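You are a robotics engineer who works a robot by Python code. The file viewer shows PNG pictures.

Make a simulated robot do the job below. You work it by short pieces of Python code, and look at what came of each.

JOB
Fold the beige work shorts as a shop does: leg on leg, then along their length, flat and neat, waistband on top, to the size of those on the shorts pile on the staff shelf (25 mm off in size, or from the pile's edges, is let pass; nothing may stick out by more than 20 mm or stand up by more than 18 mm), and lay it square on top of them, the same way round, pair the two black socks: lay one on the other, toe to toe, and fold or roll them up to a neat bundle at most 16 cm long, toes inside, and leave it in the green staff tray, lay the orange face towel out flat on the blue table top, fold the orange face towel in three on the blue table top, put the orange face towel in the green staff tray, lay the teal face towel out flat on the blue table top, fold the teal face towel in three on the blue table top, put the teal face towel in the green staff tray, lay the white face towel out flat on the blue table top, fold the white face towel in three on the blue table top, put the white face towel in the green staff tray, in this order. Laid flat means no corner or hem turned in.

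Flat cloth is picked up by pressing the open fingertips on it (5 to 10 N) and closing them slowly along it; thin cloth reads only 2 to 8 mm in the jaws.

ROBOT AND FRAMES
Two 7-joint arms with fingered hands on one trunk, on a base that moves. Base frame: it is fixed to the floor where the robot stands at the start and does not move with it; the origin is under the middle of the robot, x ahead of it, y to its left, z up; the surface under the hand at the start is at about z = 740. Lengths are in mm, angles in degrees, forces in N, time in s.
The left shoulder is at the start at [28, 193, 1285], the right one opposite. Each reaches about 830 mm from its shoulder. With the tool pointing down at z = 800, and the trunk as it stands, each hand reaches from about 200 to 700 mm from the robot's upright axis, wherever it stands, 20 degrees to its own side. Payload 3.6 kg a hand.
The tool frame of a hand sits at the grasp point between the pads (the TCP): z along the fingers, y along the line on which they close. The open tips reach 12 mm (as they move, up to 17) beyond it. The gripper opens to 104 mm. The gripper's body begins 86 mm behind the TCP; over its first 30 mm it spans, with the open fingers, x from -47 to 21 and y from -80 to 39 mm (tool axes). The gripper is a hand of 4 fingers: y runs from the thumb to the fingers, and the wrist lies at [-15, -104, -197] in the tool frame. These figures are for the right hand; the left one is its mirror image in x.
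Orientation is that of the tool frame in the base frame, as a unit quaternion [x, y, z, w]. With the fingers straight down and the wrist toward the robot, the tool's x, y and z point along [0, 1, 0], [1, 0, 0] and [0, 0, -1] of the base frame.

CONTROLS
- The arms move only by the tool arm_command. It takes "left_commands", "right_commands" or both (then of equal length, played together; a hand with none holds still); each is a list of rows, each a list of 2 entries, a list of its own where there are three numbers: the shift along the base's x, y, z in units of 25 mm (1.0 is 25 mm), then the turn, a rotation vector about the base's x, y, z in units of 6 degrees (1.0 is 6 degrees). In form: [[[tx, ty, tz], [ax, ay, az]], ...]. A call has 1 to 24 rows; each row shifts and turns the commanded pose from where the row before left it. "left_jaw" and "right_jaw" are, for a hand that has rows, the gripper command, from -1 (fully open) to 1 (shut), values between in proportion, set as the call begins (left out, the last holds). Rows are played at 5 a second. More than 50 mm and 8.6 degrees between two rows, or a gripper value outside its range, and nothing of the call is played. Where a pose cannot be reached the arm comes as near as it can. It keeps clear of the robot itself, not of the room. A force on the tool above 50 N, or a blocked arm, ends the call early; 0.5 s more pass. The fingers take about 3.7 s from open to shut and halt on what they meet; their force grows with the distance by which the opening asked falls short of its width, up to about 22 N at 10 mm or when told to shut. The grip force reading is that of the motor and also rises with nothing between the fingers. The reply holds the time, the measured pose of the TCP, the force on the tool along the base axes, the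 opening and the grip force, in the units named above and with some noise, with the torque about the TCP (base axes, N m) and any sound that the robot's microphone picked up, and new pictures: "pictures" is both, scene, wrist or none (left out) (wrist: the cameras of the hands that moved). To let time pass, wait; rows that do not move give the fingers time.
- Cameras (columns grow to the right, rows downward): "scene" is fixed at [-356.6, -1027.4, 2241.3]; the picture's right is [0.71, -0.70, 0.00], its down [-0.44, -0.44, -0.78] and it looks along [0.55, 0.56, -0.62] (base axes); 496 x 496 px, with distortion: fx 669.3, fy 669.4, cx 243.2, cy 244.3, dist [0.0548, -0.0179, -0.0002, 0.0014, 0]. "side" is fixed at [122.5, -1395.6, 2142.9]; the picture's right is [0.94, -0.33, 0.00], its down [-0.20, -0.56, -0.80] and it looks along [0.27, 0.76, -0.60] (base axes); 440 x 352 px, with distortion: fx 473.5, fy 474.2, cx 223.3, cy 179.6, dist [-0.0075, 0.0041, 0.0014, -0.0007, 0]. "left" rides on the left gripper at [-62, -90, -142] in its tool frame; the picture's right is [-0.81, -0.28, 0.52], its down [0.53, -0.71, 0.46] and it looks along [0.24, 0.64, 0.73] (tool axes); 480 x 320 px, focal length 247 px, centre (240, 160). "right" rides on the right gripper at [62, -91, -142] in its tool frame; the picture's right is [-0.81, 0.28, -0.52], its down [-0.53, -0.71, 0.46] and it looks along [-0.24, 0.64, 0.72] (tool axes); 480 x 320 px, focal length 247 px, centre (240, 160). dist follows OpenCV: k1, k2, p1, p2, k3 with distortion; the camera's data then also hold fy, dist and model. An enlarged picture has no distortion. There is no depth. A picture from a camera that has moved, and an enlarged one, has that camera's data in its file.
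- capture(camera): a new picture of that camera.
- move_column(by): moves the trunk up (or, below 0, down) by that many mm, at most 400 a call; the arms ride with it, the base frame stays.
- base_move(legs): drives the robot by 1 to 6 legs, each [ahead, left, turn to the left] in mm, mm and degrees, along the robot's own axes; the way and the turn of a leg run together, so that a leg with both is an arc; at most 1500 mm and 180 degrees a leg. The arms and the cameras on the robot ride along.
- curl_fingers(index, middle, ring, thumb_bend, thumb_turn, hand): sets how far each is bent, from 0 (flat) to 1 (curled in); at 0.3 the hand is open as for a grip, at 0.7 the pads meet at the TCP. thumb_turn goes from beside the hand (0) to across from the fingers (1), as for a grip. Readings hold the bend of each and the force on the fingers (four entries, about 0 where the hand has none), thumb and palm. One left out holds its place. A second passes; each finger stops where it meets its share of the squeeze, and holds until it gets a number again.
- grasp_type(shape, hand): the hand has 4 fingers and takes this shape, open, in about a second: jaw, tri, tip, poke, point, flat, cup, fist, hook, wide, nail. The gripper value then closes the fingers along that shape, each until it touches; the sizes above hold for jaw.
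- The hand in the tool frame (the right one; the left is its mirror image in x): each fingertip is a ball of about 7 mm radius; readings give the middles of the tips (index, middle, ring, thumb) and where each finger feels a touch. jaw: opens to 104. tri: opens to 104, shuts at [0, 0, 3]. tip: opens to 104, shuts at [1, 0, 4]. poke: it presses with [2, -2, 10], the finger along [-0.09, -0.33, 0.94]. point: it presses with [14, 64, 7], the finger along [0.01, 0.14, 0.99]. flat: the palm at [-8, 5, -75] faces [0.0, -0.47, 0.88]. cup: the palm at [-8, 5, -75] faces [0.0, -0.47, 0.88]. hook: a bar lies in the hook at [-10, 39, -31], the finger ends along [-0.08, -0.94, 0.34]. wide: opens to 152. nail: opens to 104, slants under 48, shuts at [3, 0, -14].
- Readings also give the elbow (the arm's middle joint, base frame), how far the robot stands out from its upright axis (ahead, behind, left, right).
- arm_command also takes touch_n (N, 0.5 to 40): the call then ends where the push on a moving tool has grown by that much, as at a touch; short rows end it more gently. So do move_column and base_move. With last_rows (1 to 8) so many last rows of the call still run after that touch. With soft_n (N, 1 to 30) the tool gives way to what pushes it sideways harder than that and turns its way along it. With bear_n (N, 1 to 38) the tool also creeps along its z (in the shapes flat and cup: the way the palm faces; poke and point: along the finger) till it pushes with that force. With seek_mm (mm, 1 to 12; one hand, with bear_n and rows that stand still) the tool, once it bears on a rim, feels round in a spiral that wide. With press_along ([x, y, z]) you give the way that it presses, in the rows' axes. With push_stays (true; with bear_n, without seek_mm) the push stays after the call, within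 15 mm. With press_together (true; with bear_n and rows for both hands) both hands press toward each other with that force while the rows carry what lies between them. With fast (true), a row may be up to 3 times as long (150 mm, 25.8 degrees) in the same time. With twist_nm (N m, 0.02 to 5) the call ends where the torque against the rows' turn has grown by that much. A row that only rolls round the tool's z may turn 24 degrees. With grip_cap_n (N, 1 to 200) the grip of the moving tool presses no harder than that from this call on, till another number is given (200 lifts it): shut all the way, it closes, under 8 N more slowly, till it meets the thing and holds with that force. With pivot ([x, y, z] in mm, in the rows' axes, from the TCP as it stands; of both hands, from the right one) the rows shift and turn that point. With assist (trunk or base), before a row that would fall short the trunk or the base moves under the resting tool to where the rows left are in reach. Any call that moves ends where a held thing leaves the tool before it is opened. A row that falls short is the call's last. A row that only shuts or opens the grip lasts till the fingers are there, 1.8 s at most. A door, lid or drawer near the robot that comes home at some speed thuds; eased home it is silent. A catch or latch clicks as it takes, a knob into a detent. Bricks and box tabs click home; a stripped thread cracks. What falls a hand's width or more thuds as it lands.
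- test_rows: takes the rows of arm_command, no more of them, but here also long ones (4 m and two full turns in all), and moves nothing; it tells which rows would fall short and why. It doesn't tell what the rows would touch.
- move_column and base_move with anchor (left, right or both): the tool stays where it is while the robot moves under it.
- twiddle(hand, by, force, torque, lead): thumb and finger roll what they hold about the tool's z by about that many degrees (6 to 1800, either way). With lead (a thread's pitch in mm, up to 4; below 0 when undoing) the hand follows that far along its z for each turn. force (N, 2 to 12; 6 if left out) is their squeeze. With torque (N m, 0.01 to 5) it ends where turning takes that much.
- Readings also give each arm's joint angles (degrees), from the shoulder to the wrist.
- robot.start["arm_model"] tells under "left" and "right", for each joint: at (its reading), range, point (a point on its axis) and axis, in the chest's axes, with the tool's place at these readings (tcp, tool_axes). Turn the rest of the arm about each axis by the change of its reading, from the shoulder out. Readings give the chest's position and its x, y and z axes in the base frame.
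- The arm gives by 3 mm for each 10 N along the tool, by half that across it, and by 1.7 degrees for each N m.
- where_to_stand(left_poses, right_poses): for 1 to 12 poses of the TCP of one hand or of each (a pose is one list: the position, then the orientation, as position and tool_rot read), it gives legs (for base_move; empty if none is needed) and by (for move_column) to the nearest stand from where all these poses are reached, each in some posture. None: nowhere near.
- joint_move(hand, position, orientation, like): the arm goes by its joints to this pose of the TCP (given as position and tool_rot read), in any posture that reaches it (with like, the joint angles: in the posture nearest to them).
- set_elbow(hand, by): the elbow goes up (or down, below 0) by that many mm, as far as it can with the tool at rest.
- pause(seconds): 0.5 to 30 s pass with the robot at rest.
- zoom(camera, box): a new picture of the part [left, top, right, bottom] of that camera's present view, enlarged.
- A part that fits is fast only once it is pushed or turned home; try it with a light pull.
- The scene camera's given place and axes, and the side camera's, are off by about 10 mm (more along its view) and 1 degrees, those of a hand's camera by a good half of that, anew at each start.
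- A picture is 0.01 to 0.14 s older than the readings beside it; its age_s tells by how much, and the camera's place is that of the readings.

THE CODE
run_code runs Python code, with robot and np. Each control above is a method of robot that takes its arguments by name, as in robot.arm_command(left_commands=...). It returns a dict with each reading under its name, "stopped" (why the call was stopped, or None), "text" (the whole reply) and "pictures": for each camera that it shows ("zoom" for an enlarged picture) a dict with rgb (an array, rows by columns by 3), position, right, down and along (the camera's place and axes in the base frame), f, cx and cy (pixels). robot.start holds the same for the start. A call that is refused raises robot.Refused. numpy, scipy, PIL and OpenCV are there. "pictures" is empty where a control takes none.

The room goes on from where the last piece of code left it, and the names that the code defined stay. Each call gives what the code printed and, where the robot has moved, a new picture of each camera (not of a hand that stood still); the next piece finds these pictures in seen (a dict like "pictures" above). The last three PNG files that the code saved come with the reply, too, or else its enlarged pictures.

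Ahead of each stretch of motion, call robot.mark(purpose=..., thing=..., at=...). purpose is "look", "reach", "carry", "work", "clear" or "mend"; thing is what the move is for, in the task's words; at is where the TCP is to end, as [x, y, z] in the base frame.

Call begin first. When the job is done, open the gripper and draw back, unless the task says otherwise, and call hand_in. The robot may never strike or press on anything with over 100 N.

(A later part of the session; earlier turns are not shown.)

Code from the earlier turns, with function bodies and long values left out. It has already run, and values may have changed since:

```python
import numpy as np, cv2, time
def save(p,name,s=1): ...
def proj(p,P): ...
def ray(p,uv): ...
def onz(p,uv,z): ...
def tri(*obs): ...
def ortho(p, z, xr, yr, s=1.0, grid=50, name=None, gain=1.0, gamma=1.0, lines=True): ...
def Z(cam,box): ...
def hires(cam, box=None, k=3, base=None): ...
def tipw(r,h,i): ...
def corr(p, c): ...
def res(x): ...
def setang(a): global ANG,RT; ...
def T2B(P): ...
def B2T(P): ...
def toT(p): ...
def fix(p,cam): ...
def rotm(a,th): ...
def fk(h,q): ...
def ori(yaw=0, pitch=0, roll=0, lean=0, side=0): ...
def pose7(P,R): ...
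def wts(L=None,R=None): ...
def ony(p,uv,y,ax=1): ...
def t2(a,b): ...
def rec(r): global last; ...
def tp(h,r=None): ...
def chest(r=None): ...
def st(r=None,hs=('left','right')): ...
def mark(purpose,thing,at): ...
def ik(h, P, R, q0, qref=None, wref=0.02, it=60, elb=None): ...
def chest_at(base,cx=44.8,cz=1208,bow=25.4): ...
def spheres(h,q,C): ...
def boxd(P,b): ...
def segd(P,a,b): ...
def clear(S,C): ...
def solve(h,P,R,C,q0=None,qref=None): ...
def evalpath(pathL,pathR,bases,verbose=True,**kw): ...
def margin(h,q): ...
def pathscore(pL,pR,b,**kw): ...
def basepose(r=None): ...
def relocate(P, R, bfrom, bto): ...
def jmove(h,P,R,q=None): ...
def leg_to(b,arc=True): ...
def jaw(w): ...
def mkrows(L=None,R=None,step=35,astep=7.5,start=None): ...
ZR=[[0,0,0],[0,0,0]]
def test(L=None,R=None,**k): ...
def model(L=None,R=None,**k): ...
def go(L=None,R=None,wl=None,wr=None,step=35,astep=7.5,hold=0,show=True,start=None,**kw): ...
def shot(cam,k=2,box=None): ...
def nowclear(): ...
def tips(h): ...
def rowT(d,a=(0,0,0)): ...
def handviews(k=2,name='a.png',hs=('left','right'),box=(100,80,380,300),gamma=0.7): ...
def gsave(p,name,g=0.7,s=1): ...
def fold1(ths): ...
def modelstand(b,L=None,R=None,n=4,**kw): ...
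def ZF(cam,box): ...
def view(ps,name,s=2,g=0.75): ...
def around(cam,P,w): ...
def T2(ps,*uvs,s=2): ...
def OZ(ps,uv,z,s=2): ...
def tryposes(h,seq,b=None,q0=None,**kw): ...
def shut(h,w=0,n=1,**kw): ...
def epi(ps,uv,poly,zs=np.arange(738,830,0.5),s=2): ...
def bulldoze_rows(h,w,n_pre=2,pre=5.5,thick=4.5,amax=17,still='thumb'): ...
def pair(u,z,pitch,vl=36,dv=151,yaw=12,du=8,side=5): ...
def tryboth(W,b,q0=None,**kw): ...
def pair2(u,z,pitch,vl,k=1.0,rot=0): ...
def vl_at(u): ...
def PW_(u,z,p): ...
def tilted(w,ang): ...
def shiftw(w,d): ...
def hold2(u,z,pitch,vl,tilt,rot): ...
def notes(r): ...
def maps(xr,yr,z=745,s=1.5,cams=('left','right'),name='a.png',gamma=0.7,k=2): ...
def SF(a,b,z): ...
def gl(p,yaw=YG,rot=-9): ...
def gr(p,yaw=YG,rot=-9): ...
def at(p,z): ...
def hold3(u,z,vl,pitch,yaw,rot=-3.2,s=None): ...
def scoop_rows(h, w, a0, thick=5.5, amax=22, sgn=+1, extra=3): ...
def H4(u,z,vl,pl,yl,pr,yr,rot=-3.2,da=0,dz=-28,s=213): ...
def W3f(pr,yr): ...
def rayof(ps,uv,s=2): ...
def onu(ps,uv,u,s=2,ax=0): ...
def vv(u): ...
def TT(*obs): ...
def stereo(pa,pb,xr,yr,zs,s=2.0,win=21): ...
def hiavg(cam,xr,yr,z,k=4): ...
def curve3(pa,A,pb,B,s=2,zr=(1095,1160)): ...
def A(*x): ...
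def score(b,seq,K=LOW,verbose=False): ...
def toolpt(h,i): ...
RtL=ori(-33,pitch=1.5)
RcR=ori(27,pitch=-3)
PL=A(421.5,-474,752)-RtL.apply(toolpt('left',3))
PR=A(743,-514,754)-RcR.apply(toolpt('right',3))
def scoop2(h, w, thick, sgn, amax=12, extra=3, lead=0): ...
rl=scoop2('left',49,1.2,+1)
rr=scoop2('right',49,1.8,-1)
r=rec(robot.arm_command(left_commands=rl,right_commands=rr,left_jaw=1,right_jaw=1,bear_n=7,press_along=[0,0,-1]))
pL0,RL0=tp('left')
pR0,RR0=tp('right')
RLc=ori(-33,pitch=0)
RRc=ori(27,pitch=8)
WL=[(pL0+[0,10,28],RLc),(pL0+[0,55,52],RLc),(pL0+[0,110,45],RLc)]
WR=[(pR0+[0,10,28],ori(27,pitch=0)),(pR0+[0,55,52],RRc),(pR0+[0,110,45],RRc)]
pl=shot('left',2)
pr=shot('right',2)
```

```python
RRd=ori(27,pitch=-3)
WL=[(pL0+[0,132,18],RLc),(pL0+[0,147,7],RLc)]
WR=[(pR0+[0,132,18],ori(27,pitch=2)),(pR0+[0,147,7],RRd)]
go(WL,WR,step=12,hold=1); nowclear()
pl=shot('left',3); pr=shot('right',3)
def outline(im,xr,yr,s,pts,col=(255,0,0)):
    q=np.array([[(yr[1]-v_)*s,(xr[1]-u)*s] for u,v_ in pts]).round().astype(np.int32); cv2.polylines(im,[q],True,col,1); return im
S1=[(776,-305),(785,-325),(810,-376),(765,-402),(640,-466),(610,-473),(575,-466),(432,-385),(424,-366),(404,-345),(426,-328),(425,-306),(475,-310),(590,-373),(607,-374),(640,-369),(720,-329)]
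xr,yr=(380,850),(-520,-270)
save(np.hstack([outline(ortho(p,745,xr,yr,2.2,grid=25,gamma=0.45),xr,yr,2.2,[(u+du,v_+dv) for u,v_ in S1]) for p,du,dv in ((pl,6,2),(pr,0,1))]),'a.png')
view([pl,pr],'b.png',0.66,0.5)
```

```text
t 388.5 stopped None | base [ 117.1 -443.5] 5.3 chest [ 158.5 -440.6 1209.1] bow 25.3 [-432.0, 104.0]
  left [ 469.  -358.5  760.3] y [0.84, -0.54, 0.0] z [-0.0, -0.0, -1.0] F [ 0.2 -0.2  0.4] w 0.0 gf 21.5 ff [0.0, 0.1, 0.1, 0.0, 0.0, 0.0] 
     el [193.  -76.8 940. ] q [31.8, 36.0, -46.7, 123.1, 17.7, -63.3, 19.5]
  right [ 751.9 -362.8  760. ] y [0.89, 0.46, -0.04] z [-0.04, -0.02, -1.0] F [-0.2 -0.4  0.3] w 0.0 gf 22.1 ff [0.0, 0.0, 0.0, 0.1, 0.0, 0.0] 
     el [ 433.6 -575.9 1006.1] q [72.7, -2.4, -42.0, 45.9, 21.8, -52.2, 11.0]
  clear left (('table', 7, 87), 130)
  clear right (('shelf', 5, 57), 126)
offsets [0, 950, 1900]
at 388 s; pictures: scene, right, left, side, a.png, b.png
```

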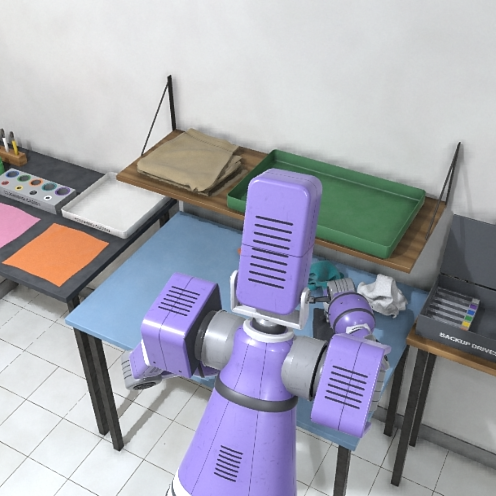

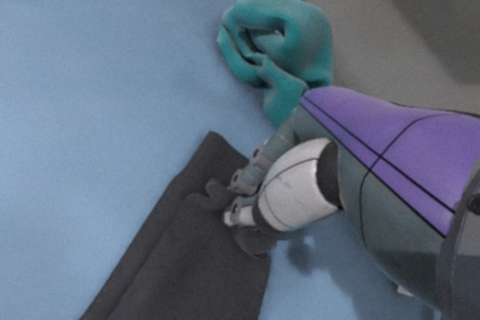

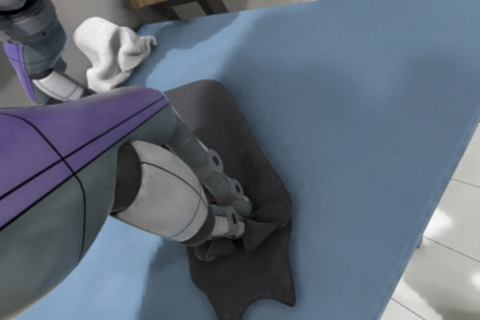

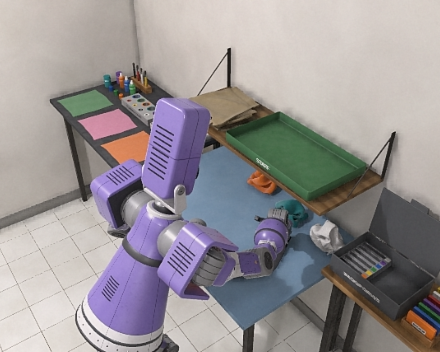

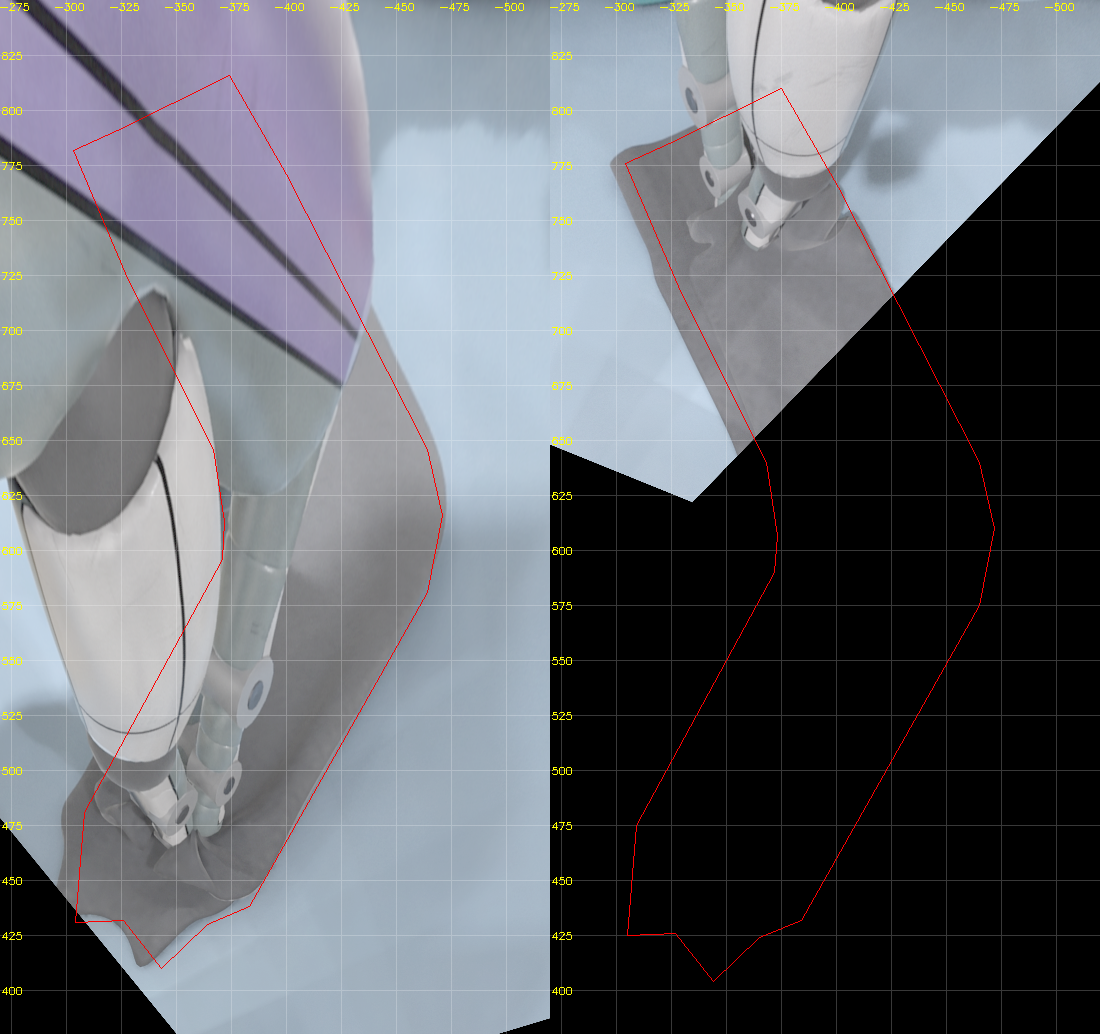

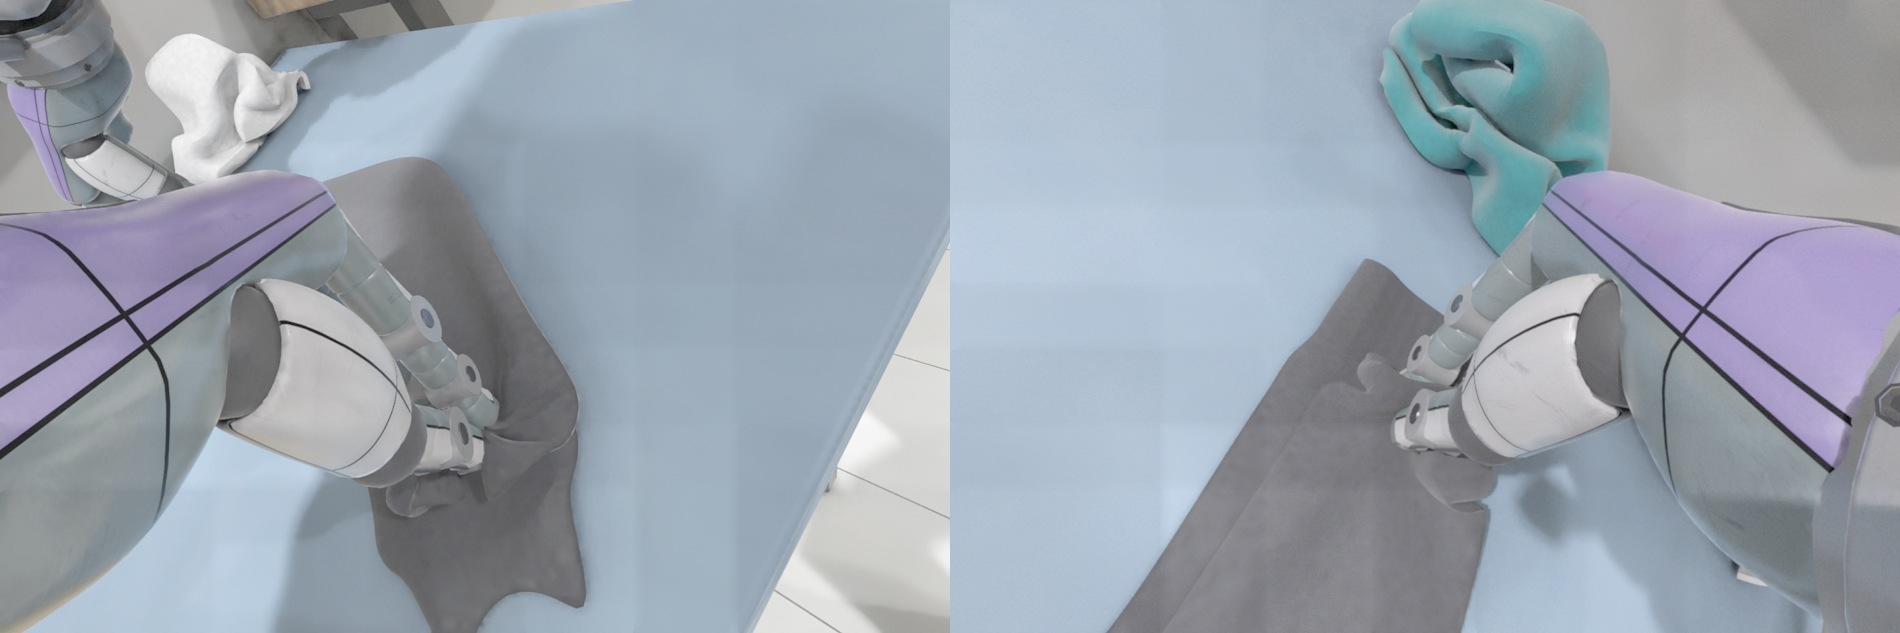

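```python
WL=[(pL0+[0,154,18],RLc),(pL0+[1,160,4],ori(-33,pitch=3))]
WR=[(pR0+[0,155,18],ori(27,pitch=0)),(pR0+[0,161,4],ori(27,pitch=-6))]
go(WL,WR,step=10,show=False)
def unscoop(h,w,thick,sgn,extra=1,dz=0):
    p,R=tp(h); M=R.as_matrix(); x=M[:,0].copy(); x[2]=0; x/=np.linalg.norm(x); y=M[:,1].copy(); y[2]=0; y/=np.linalg.norm(y)
    a=sgn*np.degrees(np.arcsin(M[2,1])); n=int(np.ceil(w/5.6)); rows=[]
    for i in range(n):
        d=14+w*(i+1)/n; an=np.degrees(np.arcsin(np.clip(thick/d,-1,1)))
        rows.append(rowT(-sgn*y*w/2/n+[0,0,dz/n],-sgn*x*(an-a))); a=an
    return rows+[ZR]*extra
mark('clear','black socks',pR0+[20,170,40])
r=rec(robot.arm_command(left_commands=[ZR]*2,right_commands=[ZR]*2,bear_n=2,press_along=[0,0,-1]))
r=rec(robot.arm_command(left_commands=unscoop('left',52,1.0,+1),right_commands=unscoop('right',52,1.5,-1),left_jaw=jaw(52),right_jaw=jaw(52),bear_n=2,press_along=[0,0,-1])); print(notes(r)); st(); print(tips('left'),tips('right'))
pl=shot('left',3); pr=shot('right',3)
view([ZF('left',[150,140,350,320]),ZF('right',[130,110,330,290])],'b.png',2,0.45)
```

```text
['right hand out of reach, approached as far as the arm can: row 10 (row 10: the arm is stretched; short by 0.0 mm and 0.0 degrees)']
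t 393.6 stopped None | base [ 117.1 -443.5] 5.3 chest [ 158.3 -440.5 1209.2] bow 25.3 [-432.0, 104.0]
  left [ 448.7 -331.5  755.3] y [0.84, -0.55, 0.02] z [0.02, -0.0, -1.0] F [1.6 0.2 1.9] w 53.0 gf 0.1 ff [0.1, 0.0, 0.1, 0.0, 0.1, 0.0] 
     el [167.6 -50.2 957. ] q [26.8, 42.4, -44.7, 126.0, 17.8, -57.7, 19.5]
  right [ 772.9 -337.5  753.6] y [0.89, 0.45, -0.03] z [-0.02, -0.01, -1.0] F [-0.4 -0.1  1.8] w 53.4 gf 0.1 ff [0.0, 0.0, 0.0, 0.0, 0.0, 0.0] 
     el [ 452.5 -510.6 1070. ] q [85.3, -14.0, -44.9, 12.2, 32.0, -35.5, 3.3]
[[ 474.  -355.6  751.7]
 [ 483.3 -341.2  752.6]
 [ 492.4 -326.9  756.1]
 [ 419.7 -312.9  752. ]] [[ 799.4 -317.1  748.8]
 [ 807.3 -331.9  748.6]
 [ 815.4 -347.7  752.6]
 [ 741.5 -353.1  751.8]]
offsets [0, 960, 1920]
at 394 s; pictures: scene, right, left, side, b.png
```

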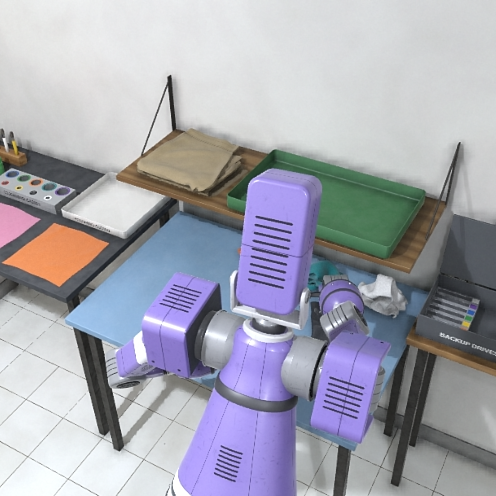

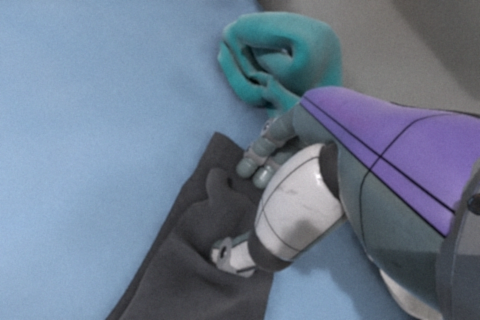

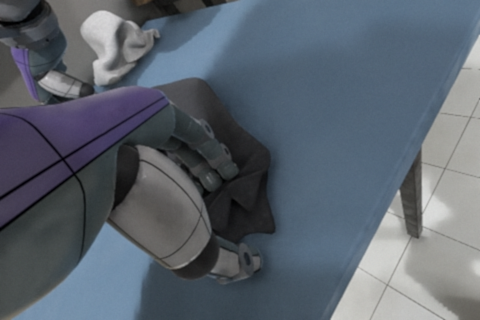

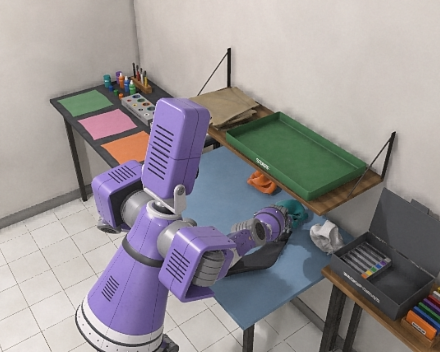

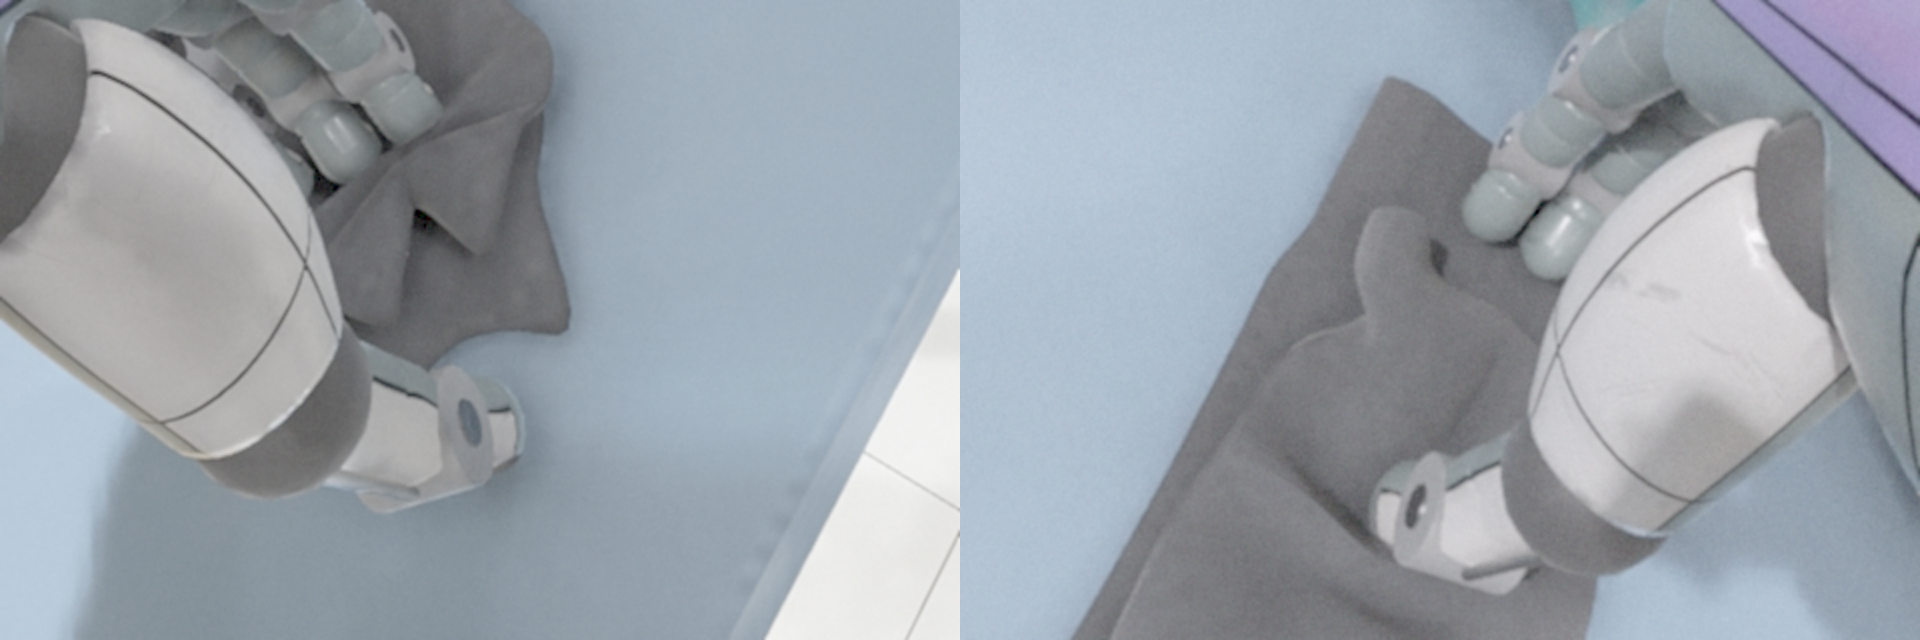

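```python
pL,RL=tp('left'); pR,RR=tp('right')
WL=[(pL+[0,0,14],RL),(pL+[-3,3,34],RL),(pL+[-5,5,45],RL)]
WR=[(pR+[-2,-1,18],ori(27,pitch=2)),(pR+[-30,-40,60],ori(30,pitch=15)),(A(640,-560,880),ori(55,pitch=22))]
model(WL,WR)
go(WL,WR,step=30,hold=2)
pl=shot('left',3); pr=shot('right',3)
xr,yr=(380,850),(-520,-260)
sd=hiavg('side',xr,yr,745,4)
save(np.hstack([outline(ortho(p,746,xr,yr,2.2,grid=25,gamma=0.42),xr,yr,2.2,[(u+du,v_+dv) for u,v_ in S1]) for p,du,dv in ((pl,6,11),(pr,0,10),(sd,0,9))]),'a.png')
view([pl,pr],'b.png',0.66,0.45)
```

```text
model left env (39, 'table', 9, 0) body 119 err 0 jm 10 q [29.0, 45.0, -42.0, 134.0, 21.0, -65.0, 21.0]
model right env (48, 'table', 9, 0) body 132 err 0 jm 23 q [50.0, 57.0, -39.0, 106.0, 83.0, -34.0, -29.0]
t 396.7 stopped None | base [ 117.2 -443.4] 5.3 chest [ 159.  -440.1 1208.4] bow 25.4 [-432.0, 104.0]
  left [ 443.8 -326.3  800.1] y [0.84, -0.55, 0.01] z [0.01, -0.0, -1.0] F [-0.1 -0.2  0.1] w 52.2 gf 0.0 ff [0.0, 0.0, 0.0, 0.0, 0.1, 0.0] 
     el [174.6 -37.7 967. ] q [28.5, 45.1, -42.2, 134.3, 21.5, -64.9, 21.3]
  right [ 642.5 -559.6  879.5] y [0.53, 0.76, 0.38] z [0.22, 0.31, -0.93] F [0.5 0.2 0.3] w 51.7 gf 0.0 ff [0.0, 0.0, 0.0, 0.0, 0.0, 0.0] 
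     el [ 330.2 -883.1 1073. ] q [61.0, 61.9, -54.4, 105.7, 87.2, -25.5, -27.3]
offsets [0, 950, 1900]
at 397 s; pictures: scene, right, left, side, a.png, b.png
```

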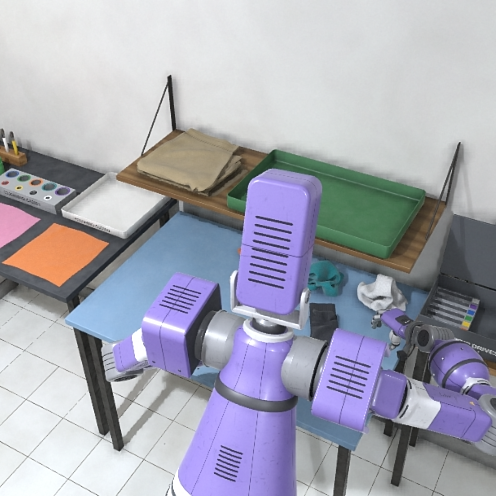

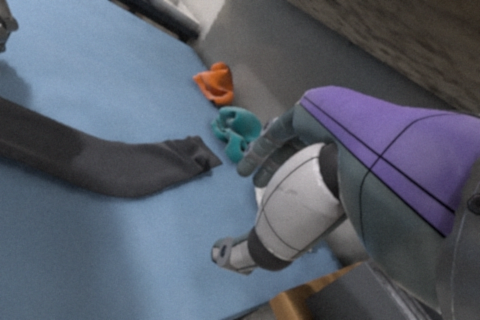

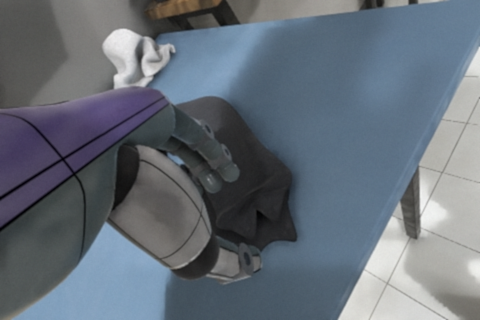

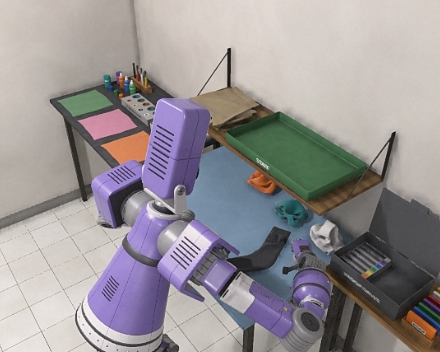

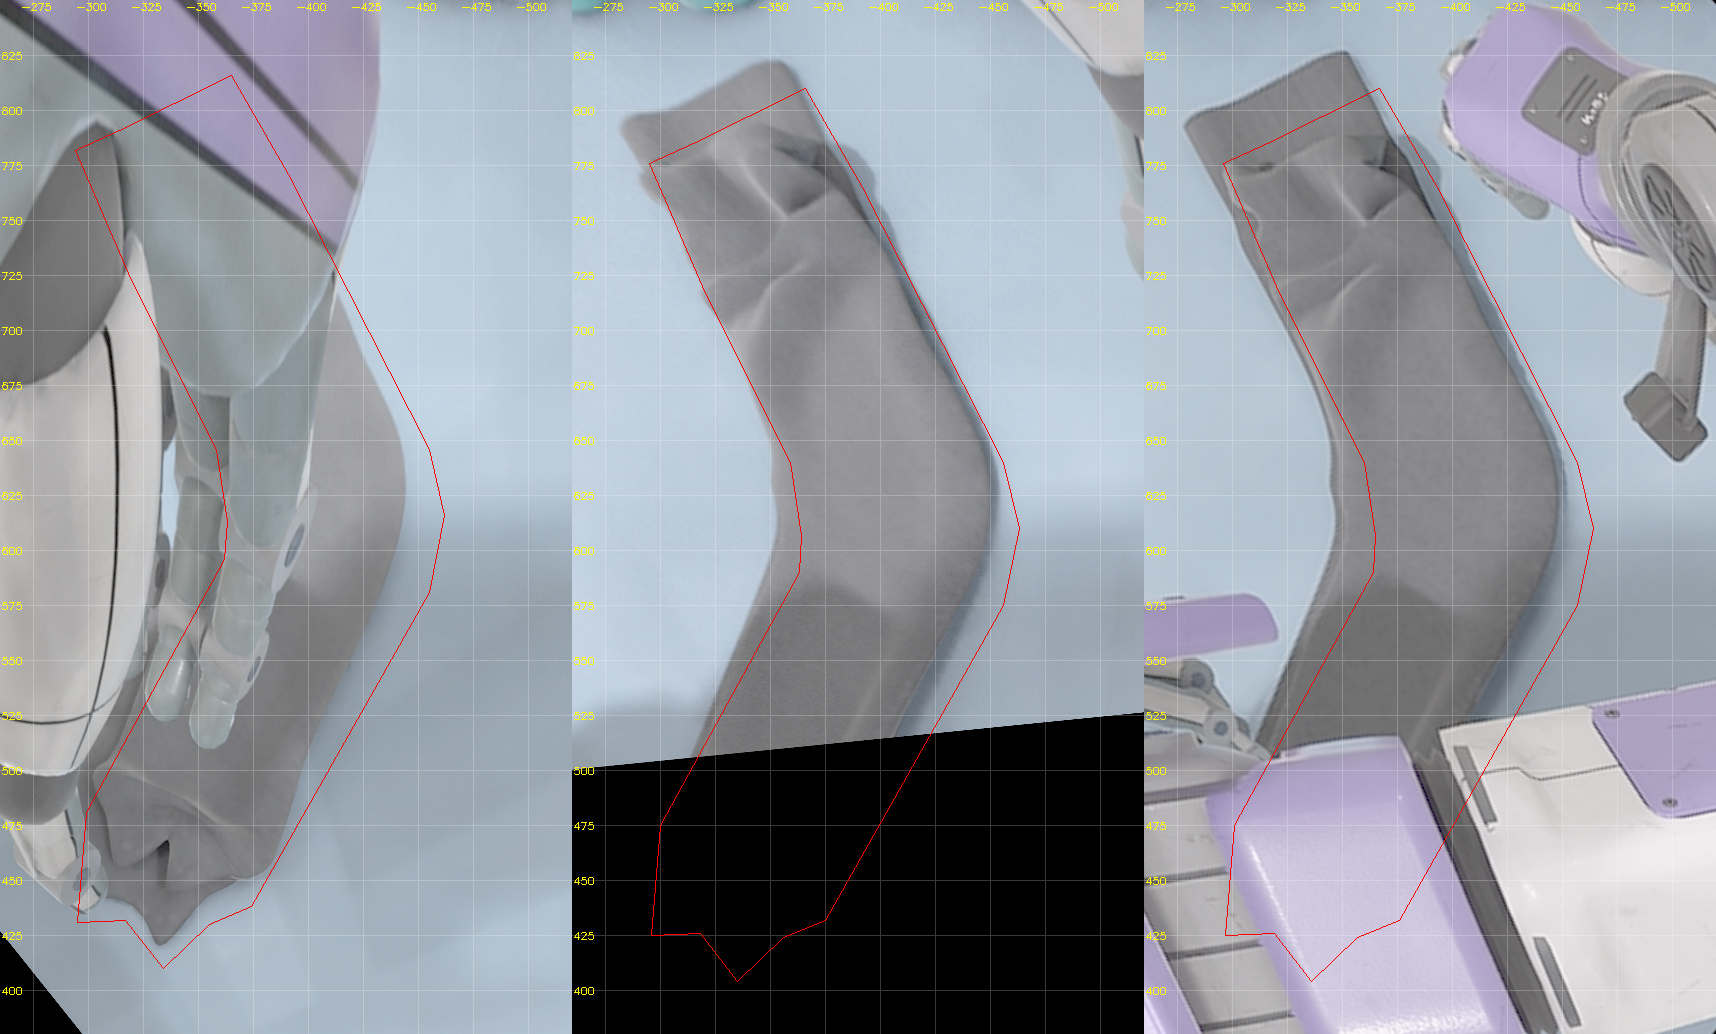

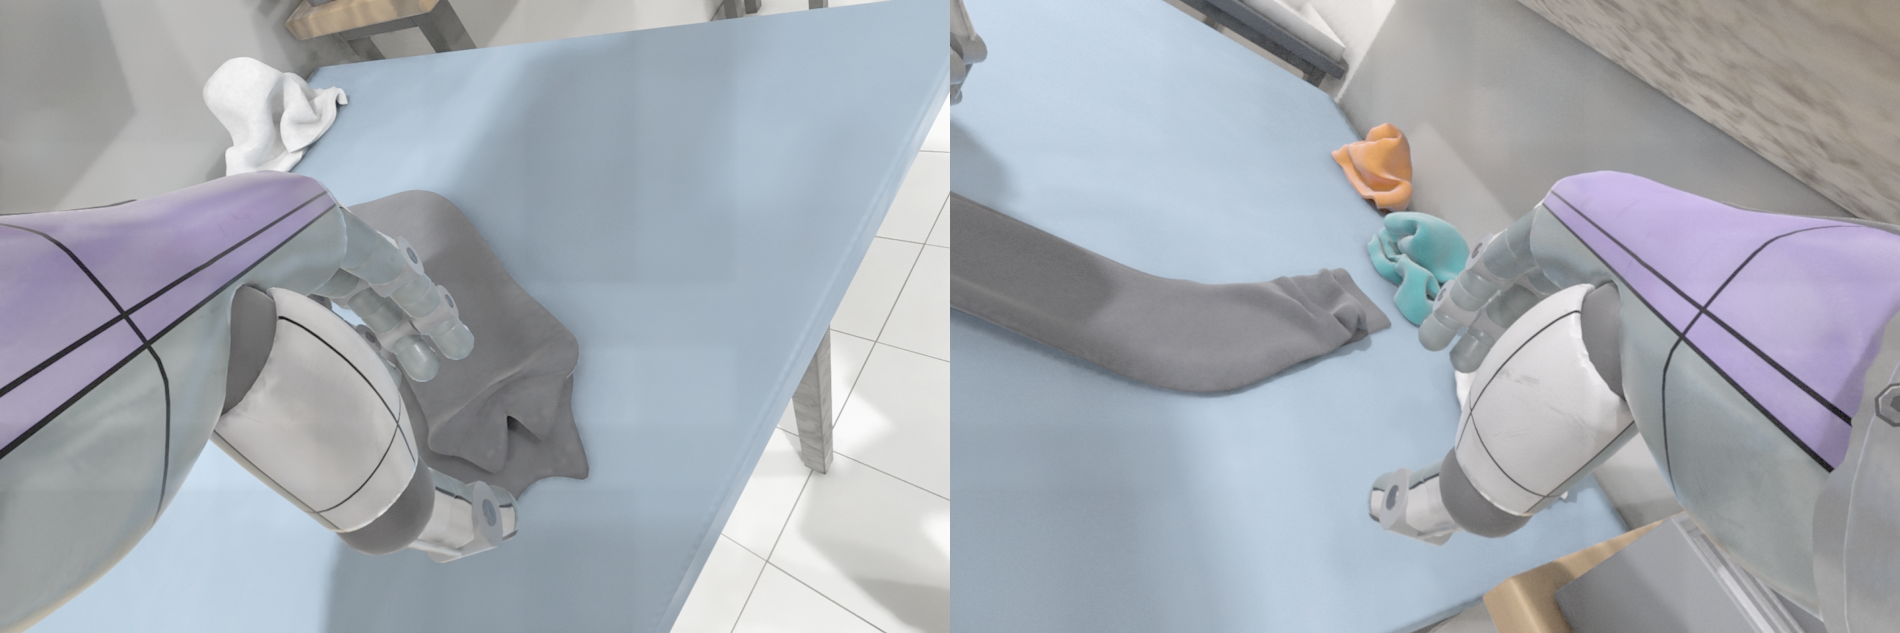

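```python
a=around('right',[770,-340,750],80); b=around('side',[770,-340,750],36); c=around('scene',[770,-340,750],40)
view([a,b],'a.png',2,0.4); view([c,ZF('left',[180,150,330,250])],'b.png',2,0.4)
```

```text
offsets [0, 960, 1840]
offsets [0, 992, 1952]
at 397 s; pictures: a.png, b.png
```

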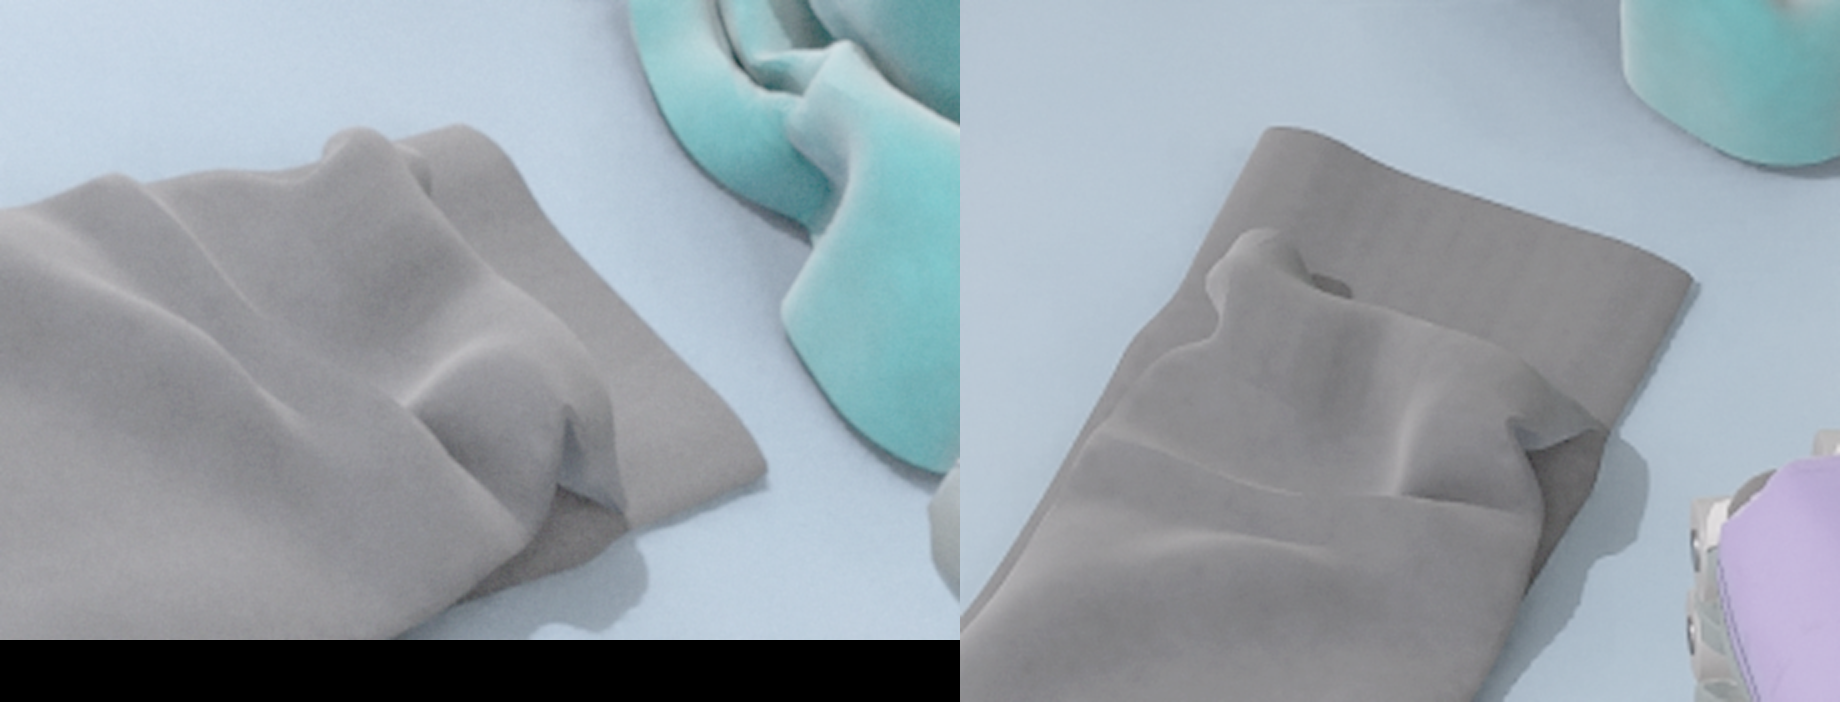

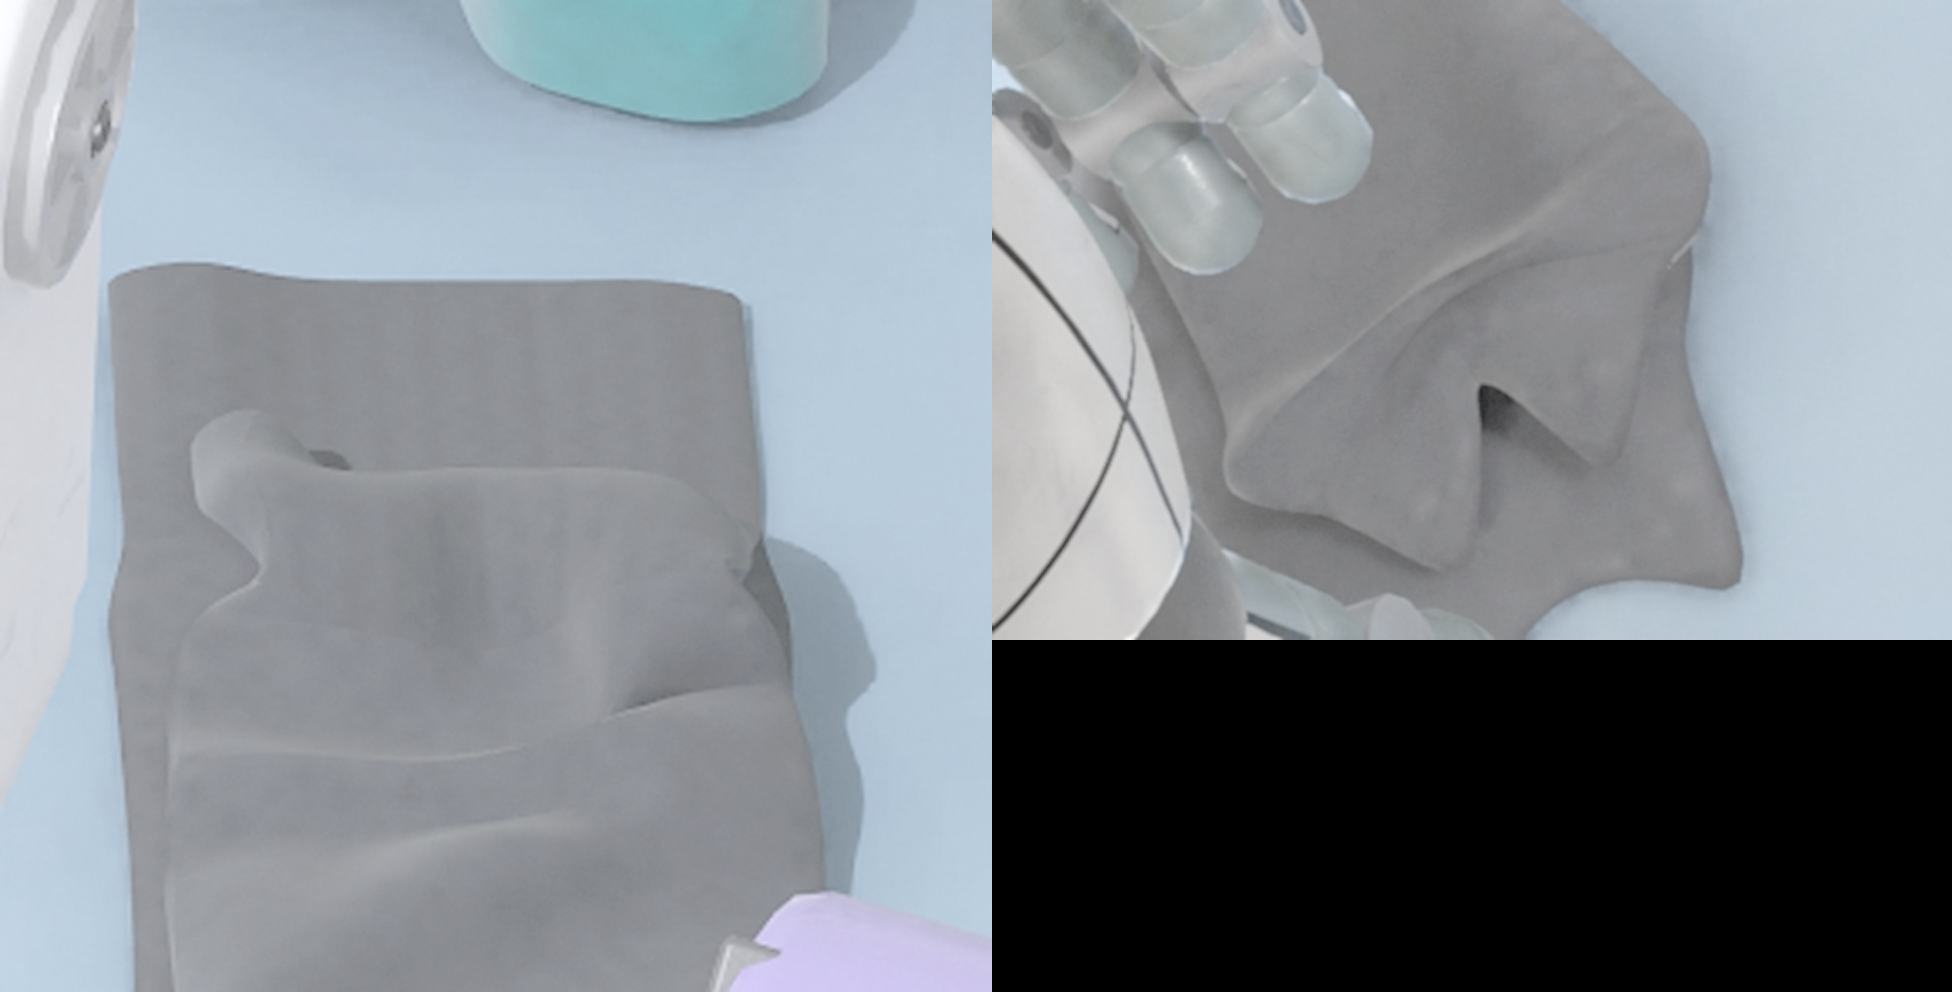

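```python
Rt=ori(-25,pitch=2.5)
th=toolpt('left',3); th[1]=-37.3
PL=A(431,-314,752)-Rt.apply(th); print(PL)
mark('work','black socks',PL)
model(L=[(PL,Rt)])
go(L=[(PL+[0,0,16],Rt),(PL,Rt)],wl=56,step=16,show=False)
r=rec(robot.arm_command(left_commands=[rowT([0,0,-2]),ZR,ZR],bear_n=7,press_along=[0,0,-1])); print(notes(r)); st(hs=['left']); print(tips('left'))
p0=ZF('left',[150,140,350,300])
r=rec(robot.arm_command(left_commands=scoop2('left',55,3.0,+1,amax=13),left_jaw=1,bear_n=7,press_along=[0,0,-1])); print(notes(r)); st(hs=['left']); print(tips('left'))
view([p0,ZF('left',[150,140,350,300])],'a.png',2,0.42)
view([around('right',[500,-345,760],130)],'b.png',2,0.42)
```

```text
[ 464.8 -329.3  756.3]
model left env (21, 'table', 9, 1) body 120 err 0 jm 14 q [25.0, 39.0, -42.0, 125.0, 11.0, -60.0, 26.0]
['left_touch: [-, -, -, [-4.6, -40.3, 10.6]]']
t 399.0 stopped None | base [ 117.1 -443.5] 5.3 chest [ 158.2 -440.5 1208.5] bow 25.3 [-432.0, 104.0]
  left [ 465.4 -329.7  753.2] y [0.91, -0.42, 0.05] z [0.04, -0.02, -1.0] F [-0.6  0.4 11.3] w 55.9 gf 0.0 ff [0.1, 0.0, 0.0, 0.1, 7.9, 0.0] 
     el [161.4 -67.1 943. ] q [24.8, 38.5, -42.0, 124.7, 10.9, -59.2, 25.7]
[[ 494.5 -349.2  750.4]
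 [ 502.9 -333.9  752.2]
 [ 508.6 -319.   754.6]
 [ 431.8 -314.   748.5]]
['left_touch: [-, -, -, [-3.6, -18.0, 13.1]]']
t 402.2 stopped None | base [ 117.1 -443.5] 5.3 chest [ 158.4 -440.5 1208.5] bow 25.3 [-432.0, 104.0]
  left [ 489.6 -341.7  756.1] y [0.88, -0.42, 0.21] z [0.19, -0.09, -0.98] F [0.1 0.5 6.7] w 0.0 gf 21.8 ff [0.0, 0.0, 0.0, 0.1, 3.6, 0.1] 
     el [149.6 -75.  938. ] q [22.0, 36.9, -40.5, 121.8, 4.9, -47.2, 26.3]
[[ 488.2 -348.6  752.6]
 [ 496.9 -333.9  751.8]
 [ 501.9 -316.9  755.1]
 [ 478.8 -336.4  749.3]]
offsets [0, 960, 1920]
offsets [0, 960]
at 402 s; pictures: scene, left, side, a.png, b.png
```

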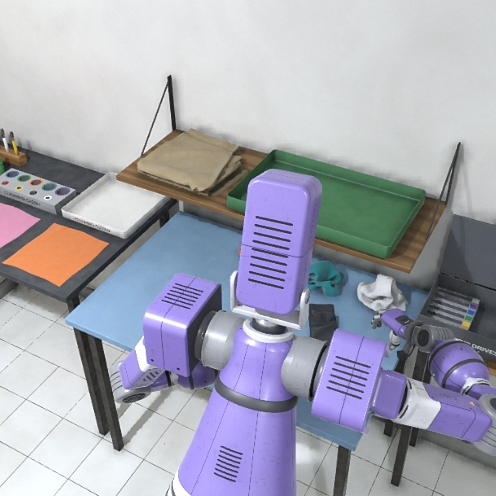

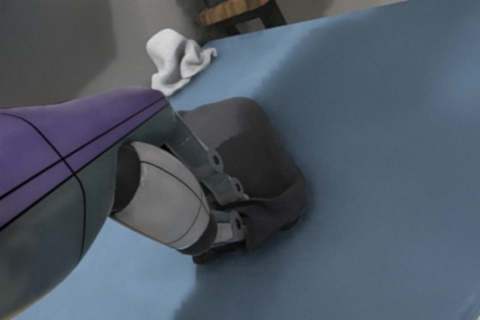

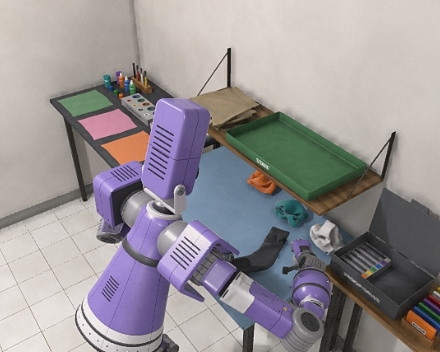

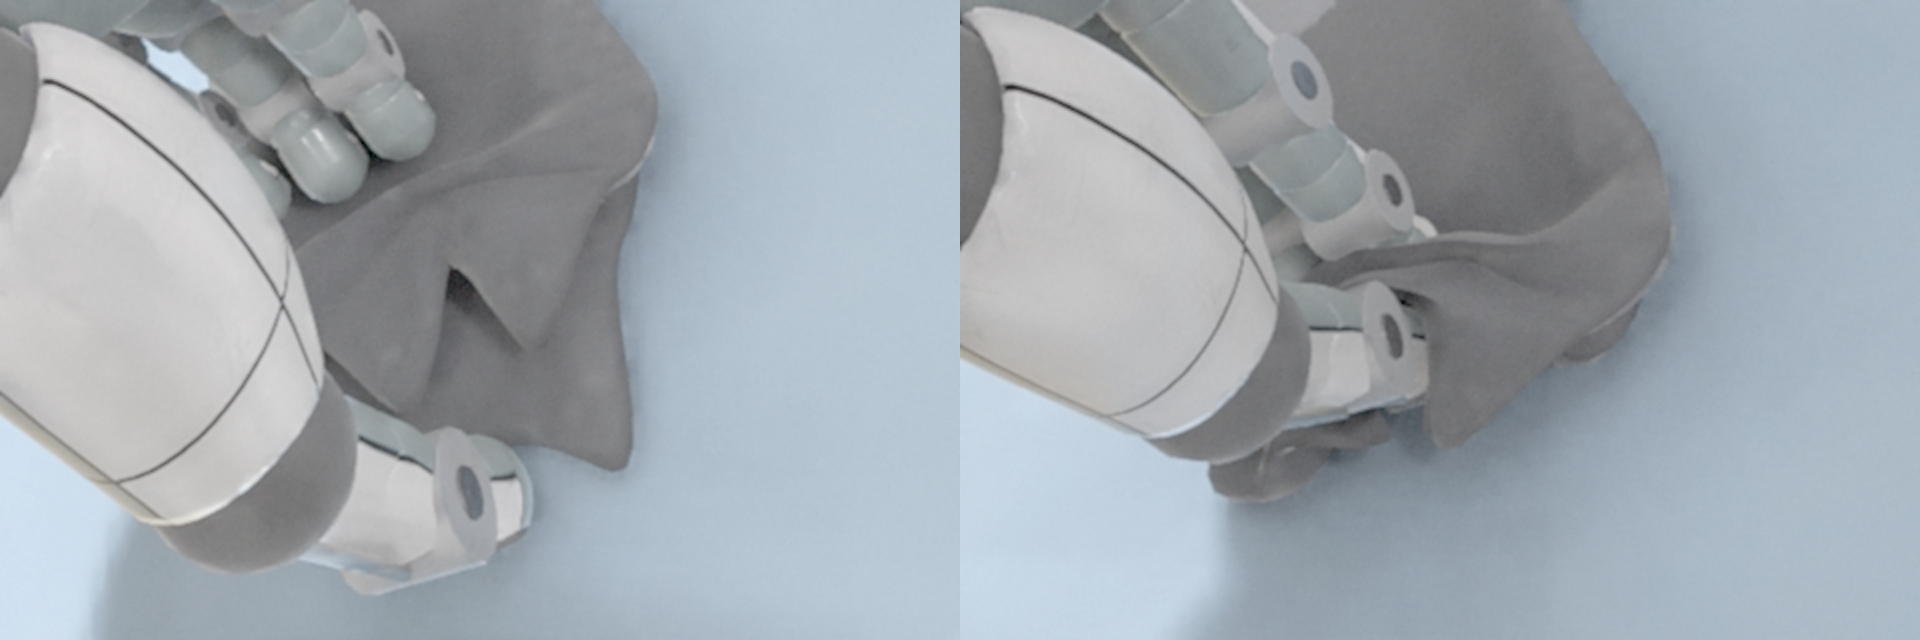

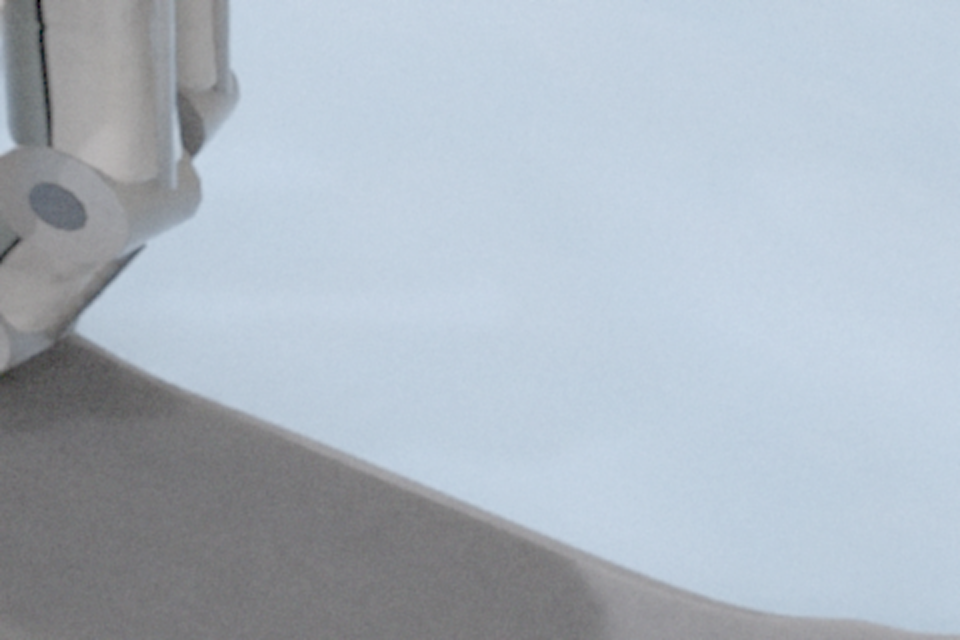

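```python
p0=tp('left')[0]; e1=A(0.92,-0.39,0)
WL=[(p0+e1*8+[0,0,22],ori(-24,pitch=6)),(p0+e1*30+[0,0,42],ori(-23,pitch=-4))]
WR=[(A(620,-565,865),ori(68,pitch=26)),(A(600,-565,850),ori(78,pitch=30))]
mark('work','black socks',[577,-380,775])
model(WL,WR)
go(WL,WR,step=16,hold=1)
view([ZF('left',[150,140,350,300]),around('right',[520,-355,765],170)],'a.png',2,0.42)
```

```text
model left env (33, 'table', 9, 0) body 123 err 0 jm 20 q [40.0, 29.0, -43.0, 121.0, 19.0, -79.0, 24.0]
model right env (105, 'box', 9, 0) body 199 err 0 jm 40 q [48.0, 54.0, -38.0, 91.0, 124.0, -50.0, -82.0]
t 403.8 stopped None | base [ 117.  -443.5] 5.3 chest [ 158.5 -440.2 1208.5] bow 25.4 [-432.0, 104.0]
  left [ 517.1 -352.9  794.7] y [0.92, -0.39, -0.07] z [-0.06, 0.02, -1.0] F [-0.   0.2  0. ] w 0.0 gf 21.5 ff [0.0, 0.0, 0.1, 0.1, 0.0, 0.1] 
     el [ 238.  -107.3  931. ] q [39.8, 28.5, -42.6, 120.2, 19.2, -78.3, 23.8]
  right [ 599.4 -564.6  850.1] y [0.17, 0.85, 0.5] z [0.1, 0.49, -0.87] F [ 0.7 -0.6 -0.1] w 51.7 gf 0.0 ff [0.0, 0.0, 0.0, 0.1, 0.0, 0.0] 
     el [ 316.8 -865.4 1033. ] q [49.9, 55.2, -41.1, 91.0, 125.7, -49.5, -83.1]
offsets [0, 960, 1920]
at 404 s; pictures: scene, right, left, side, a.png
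```

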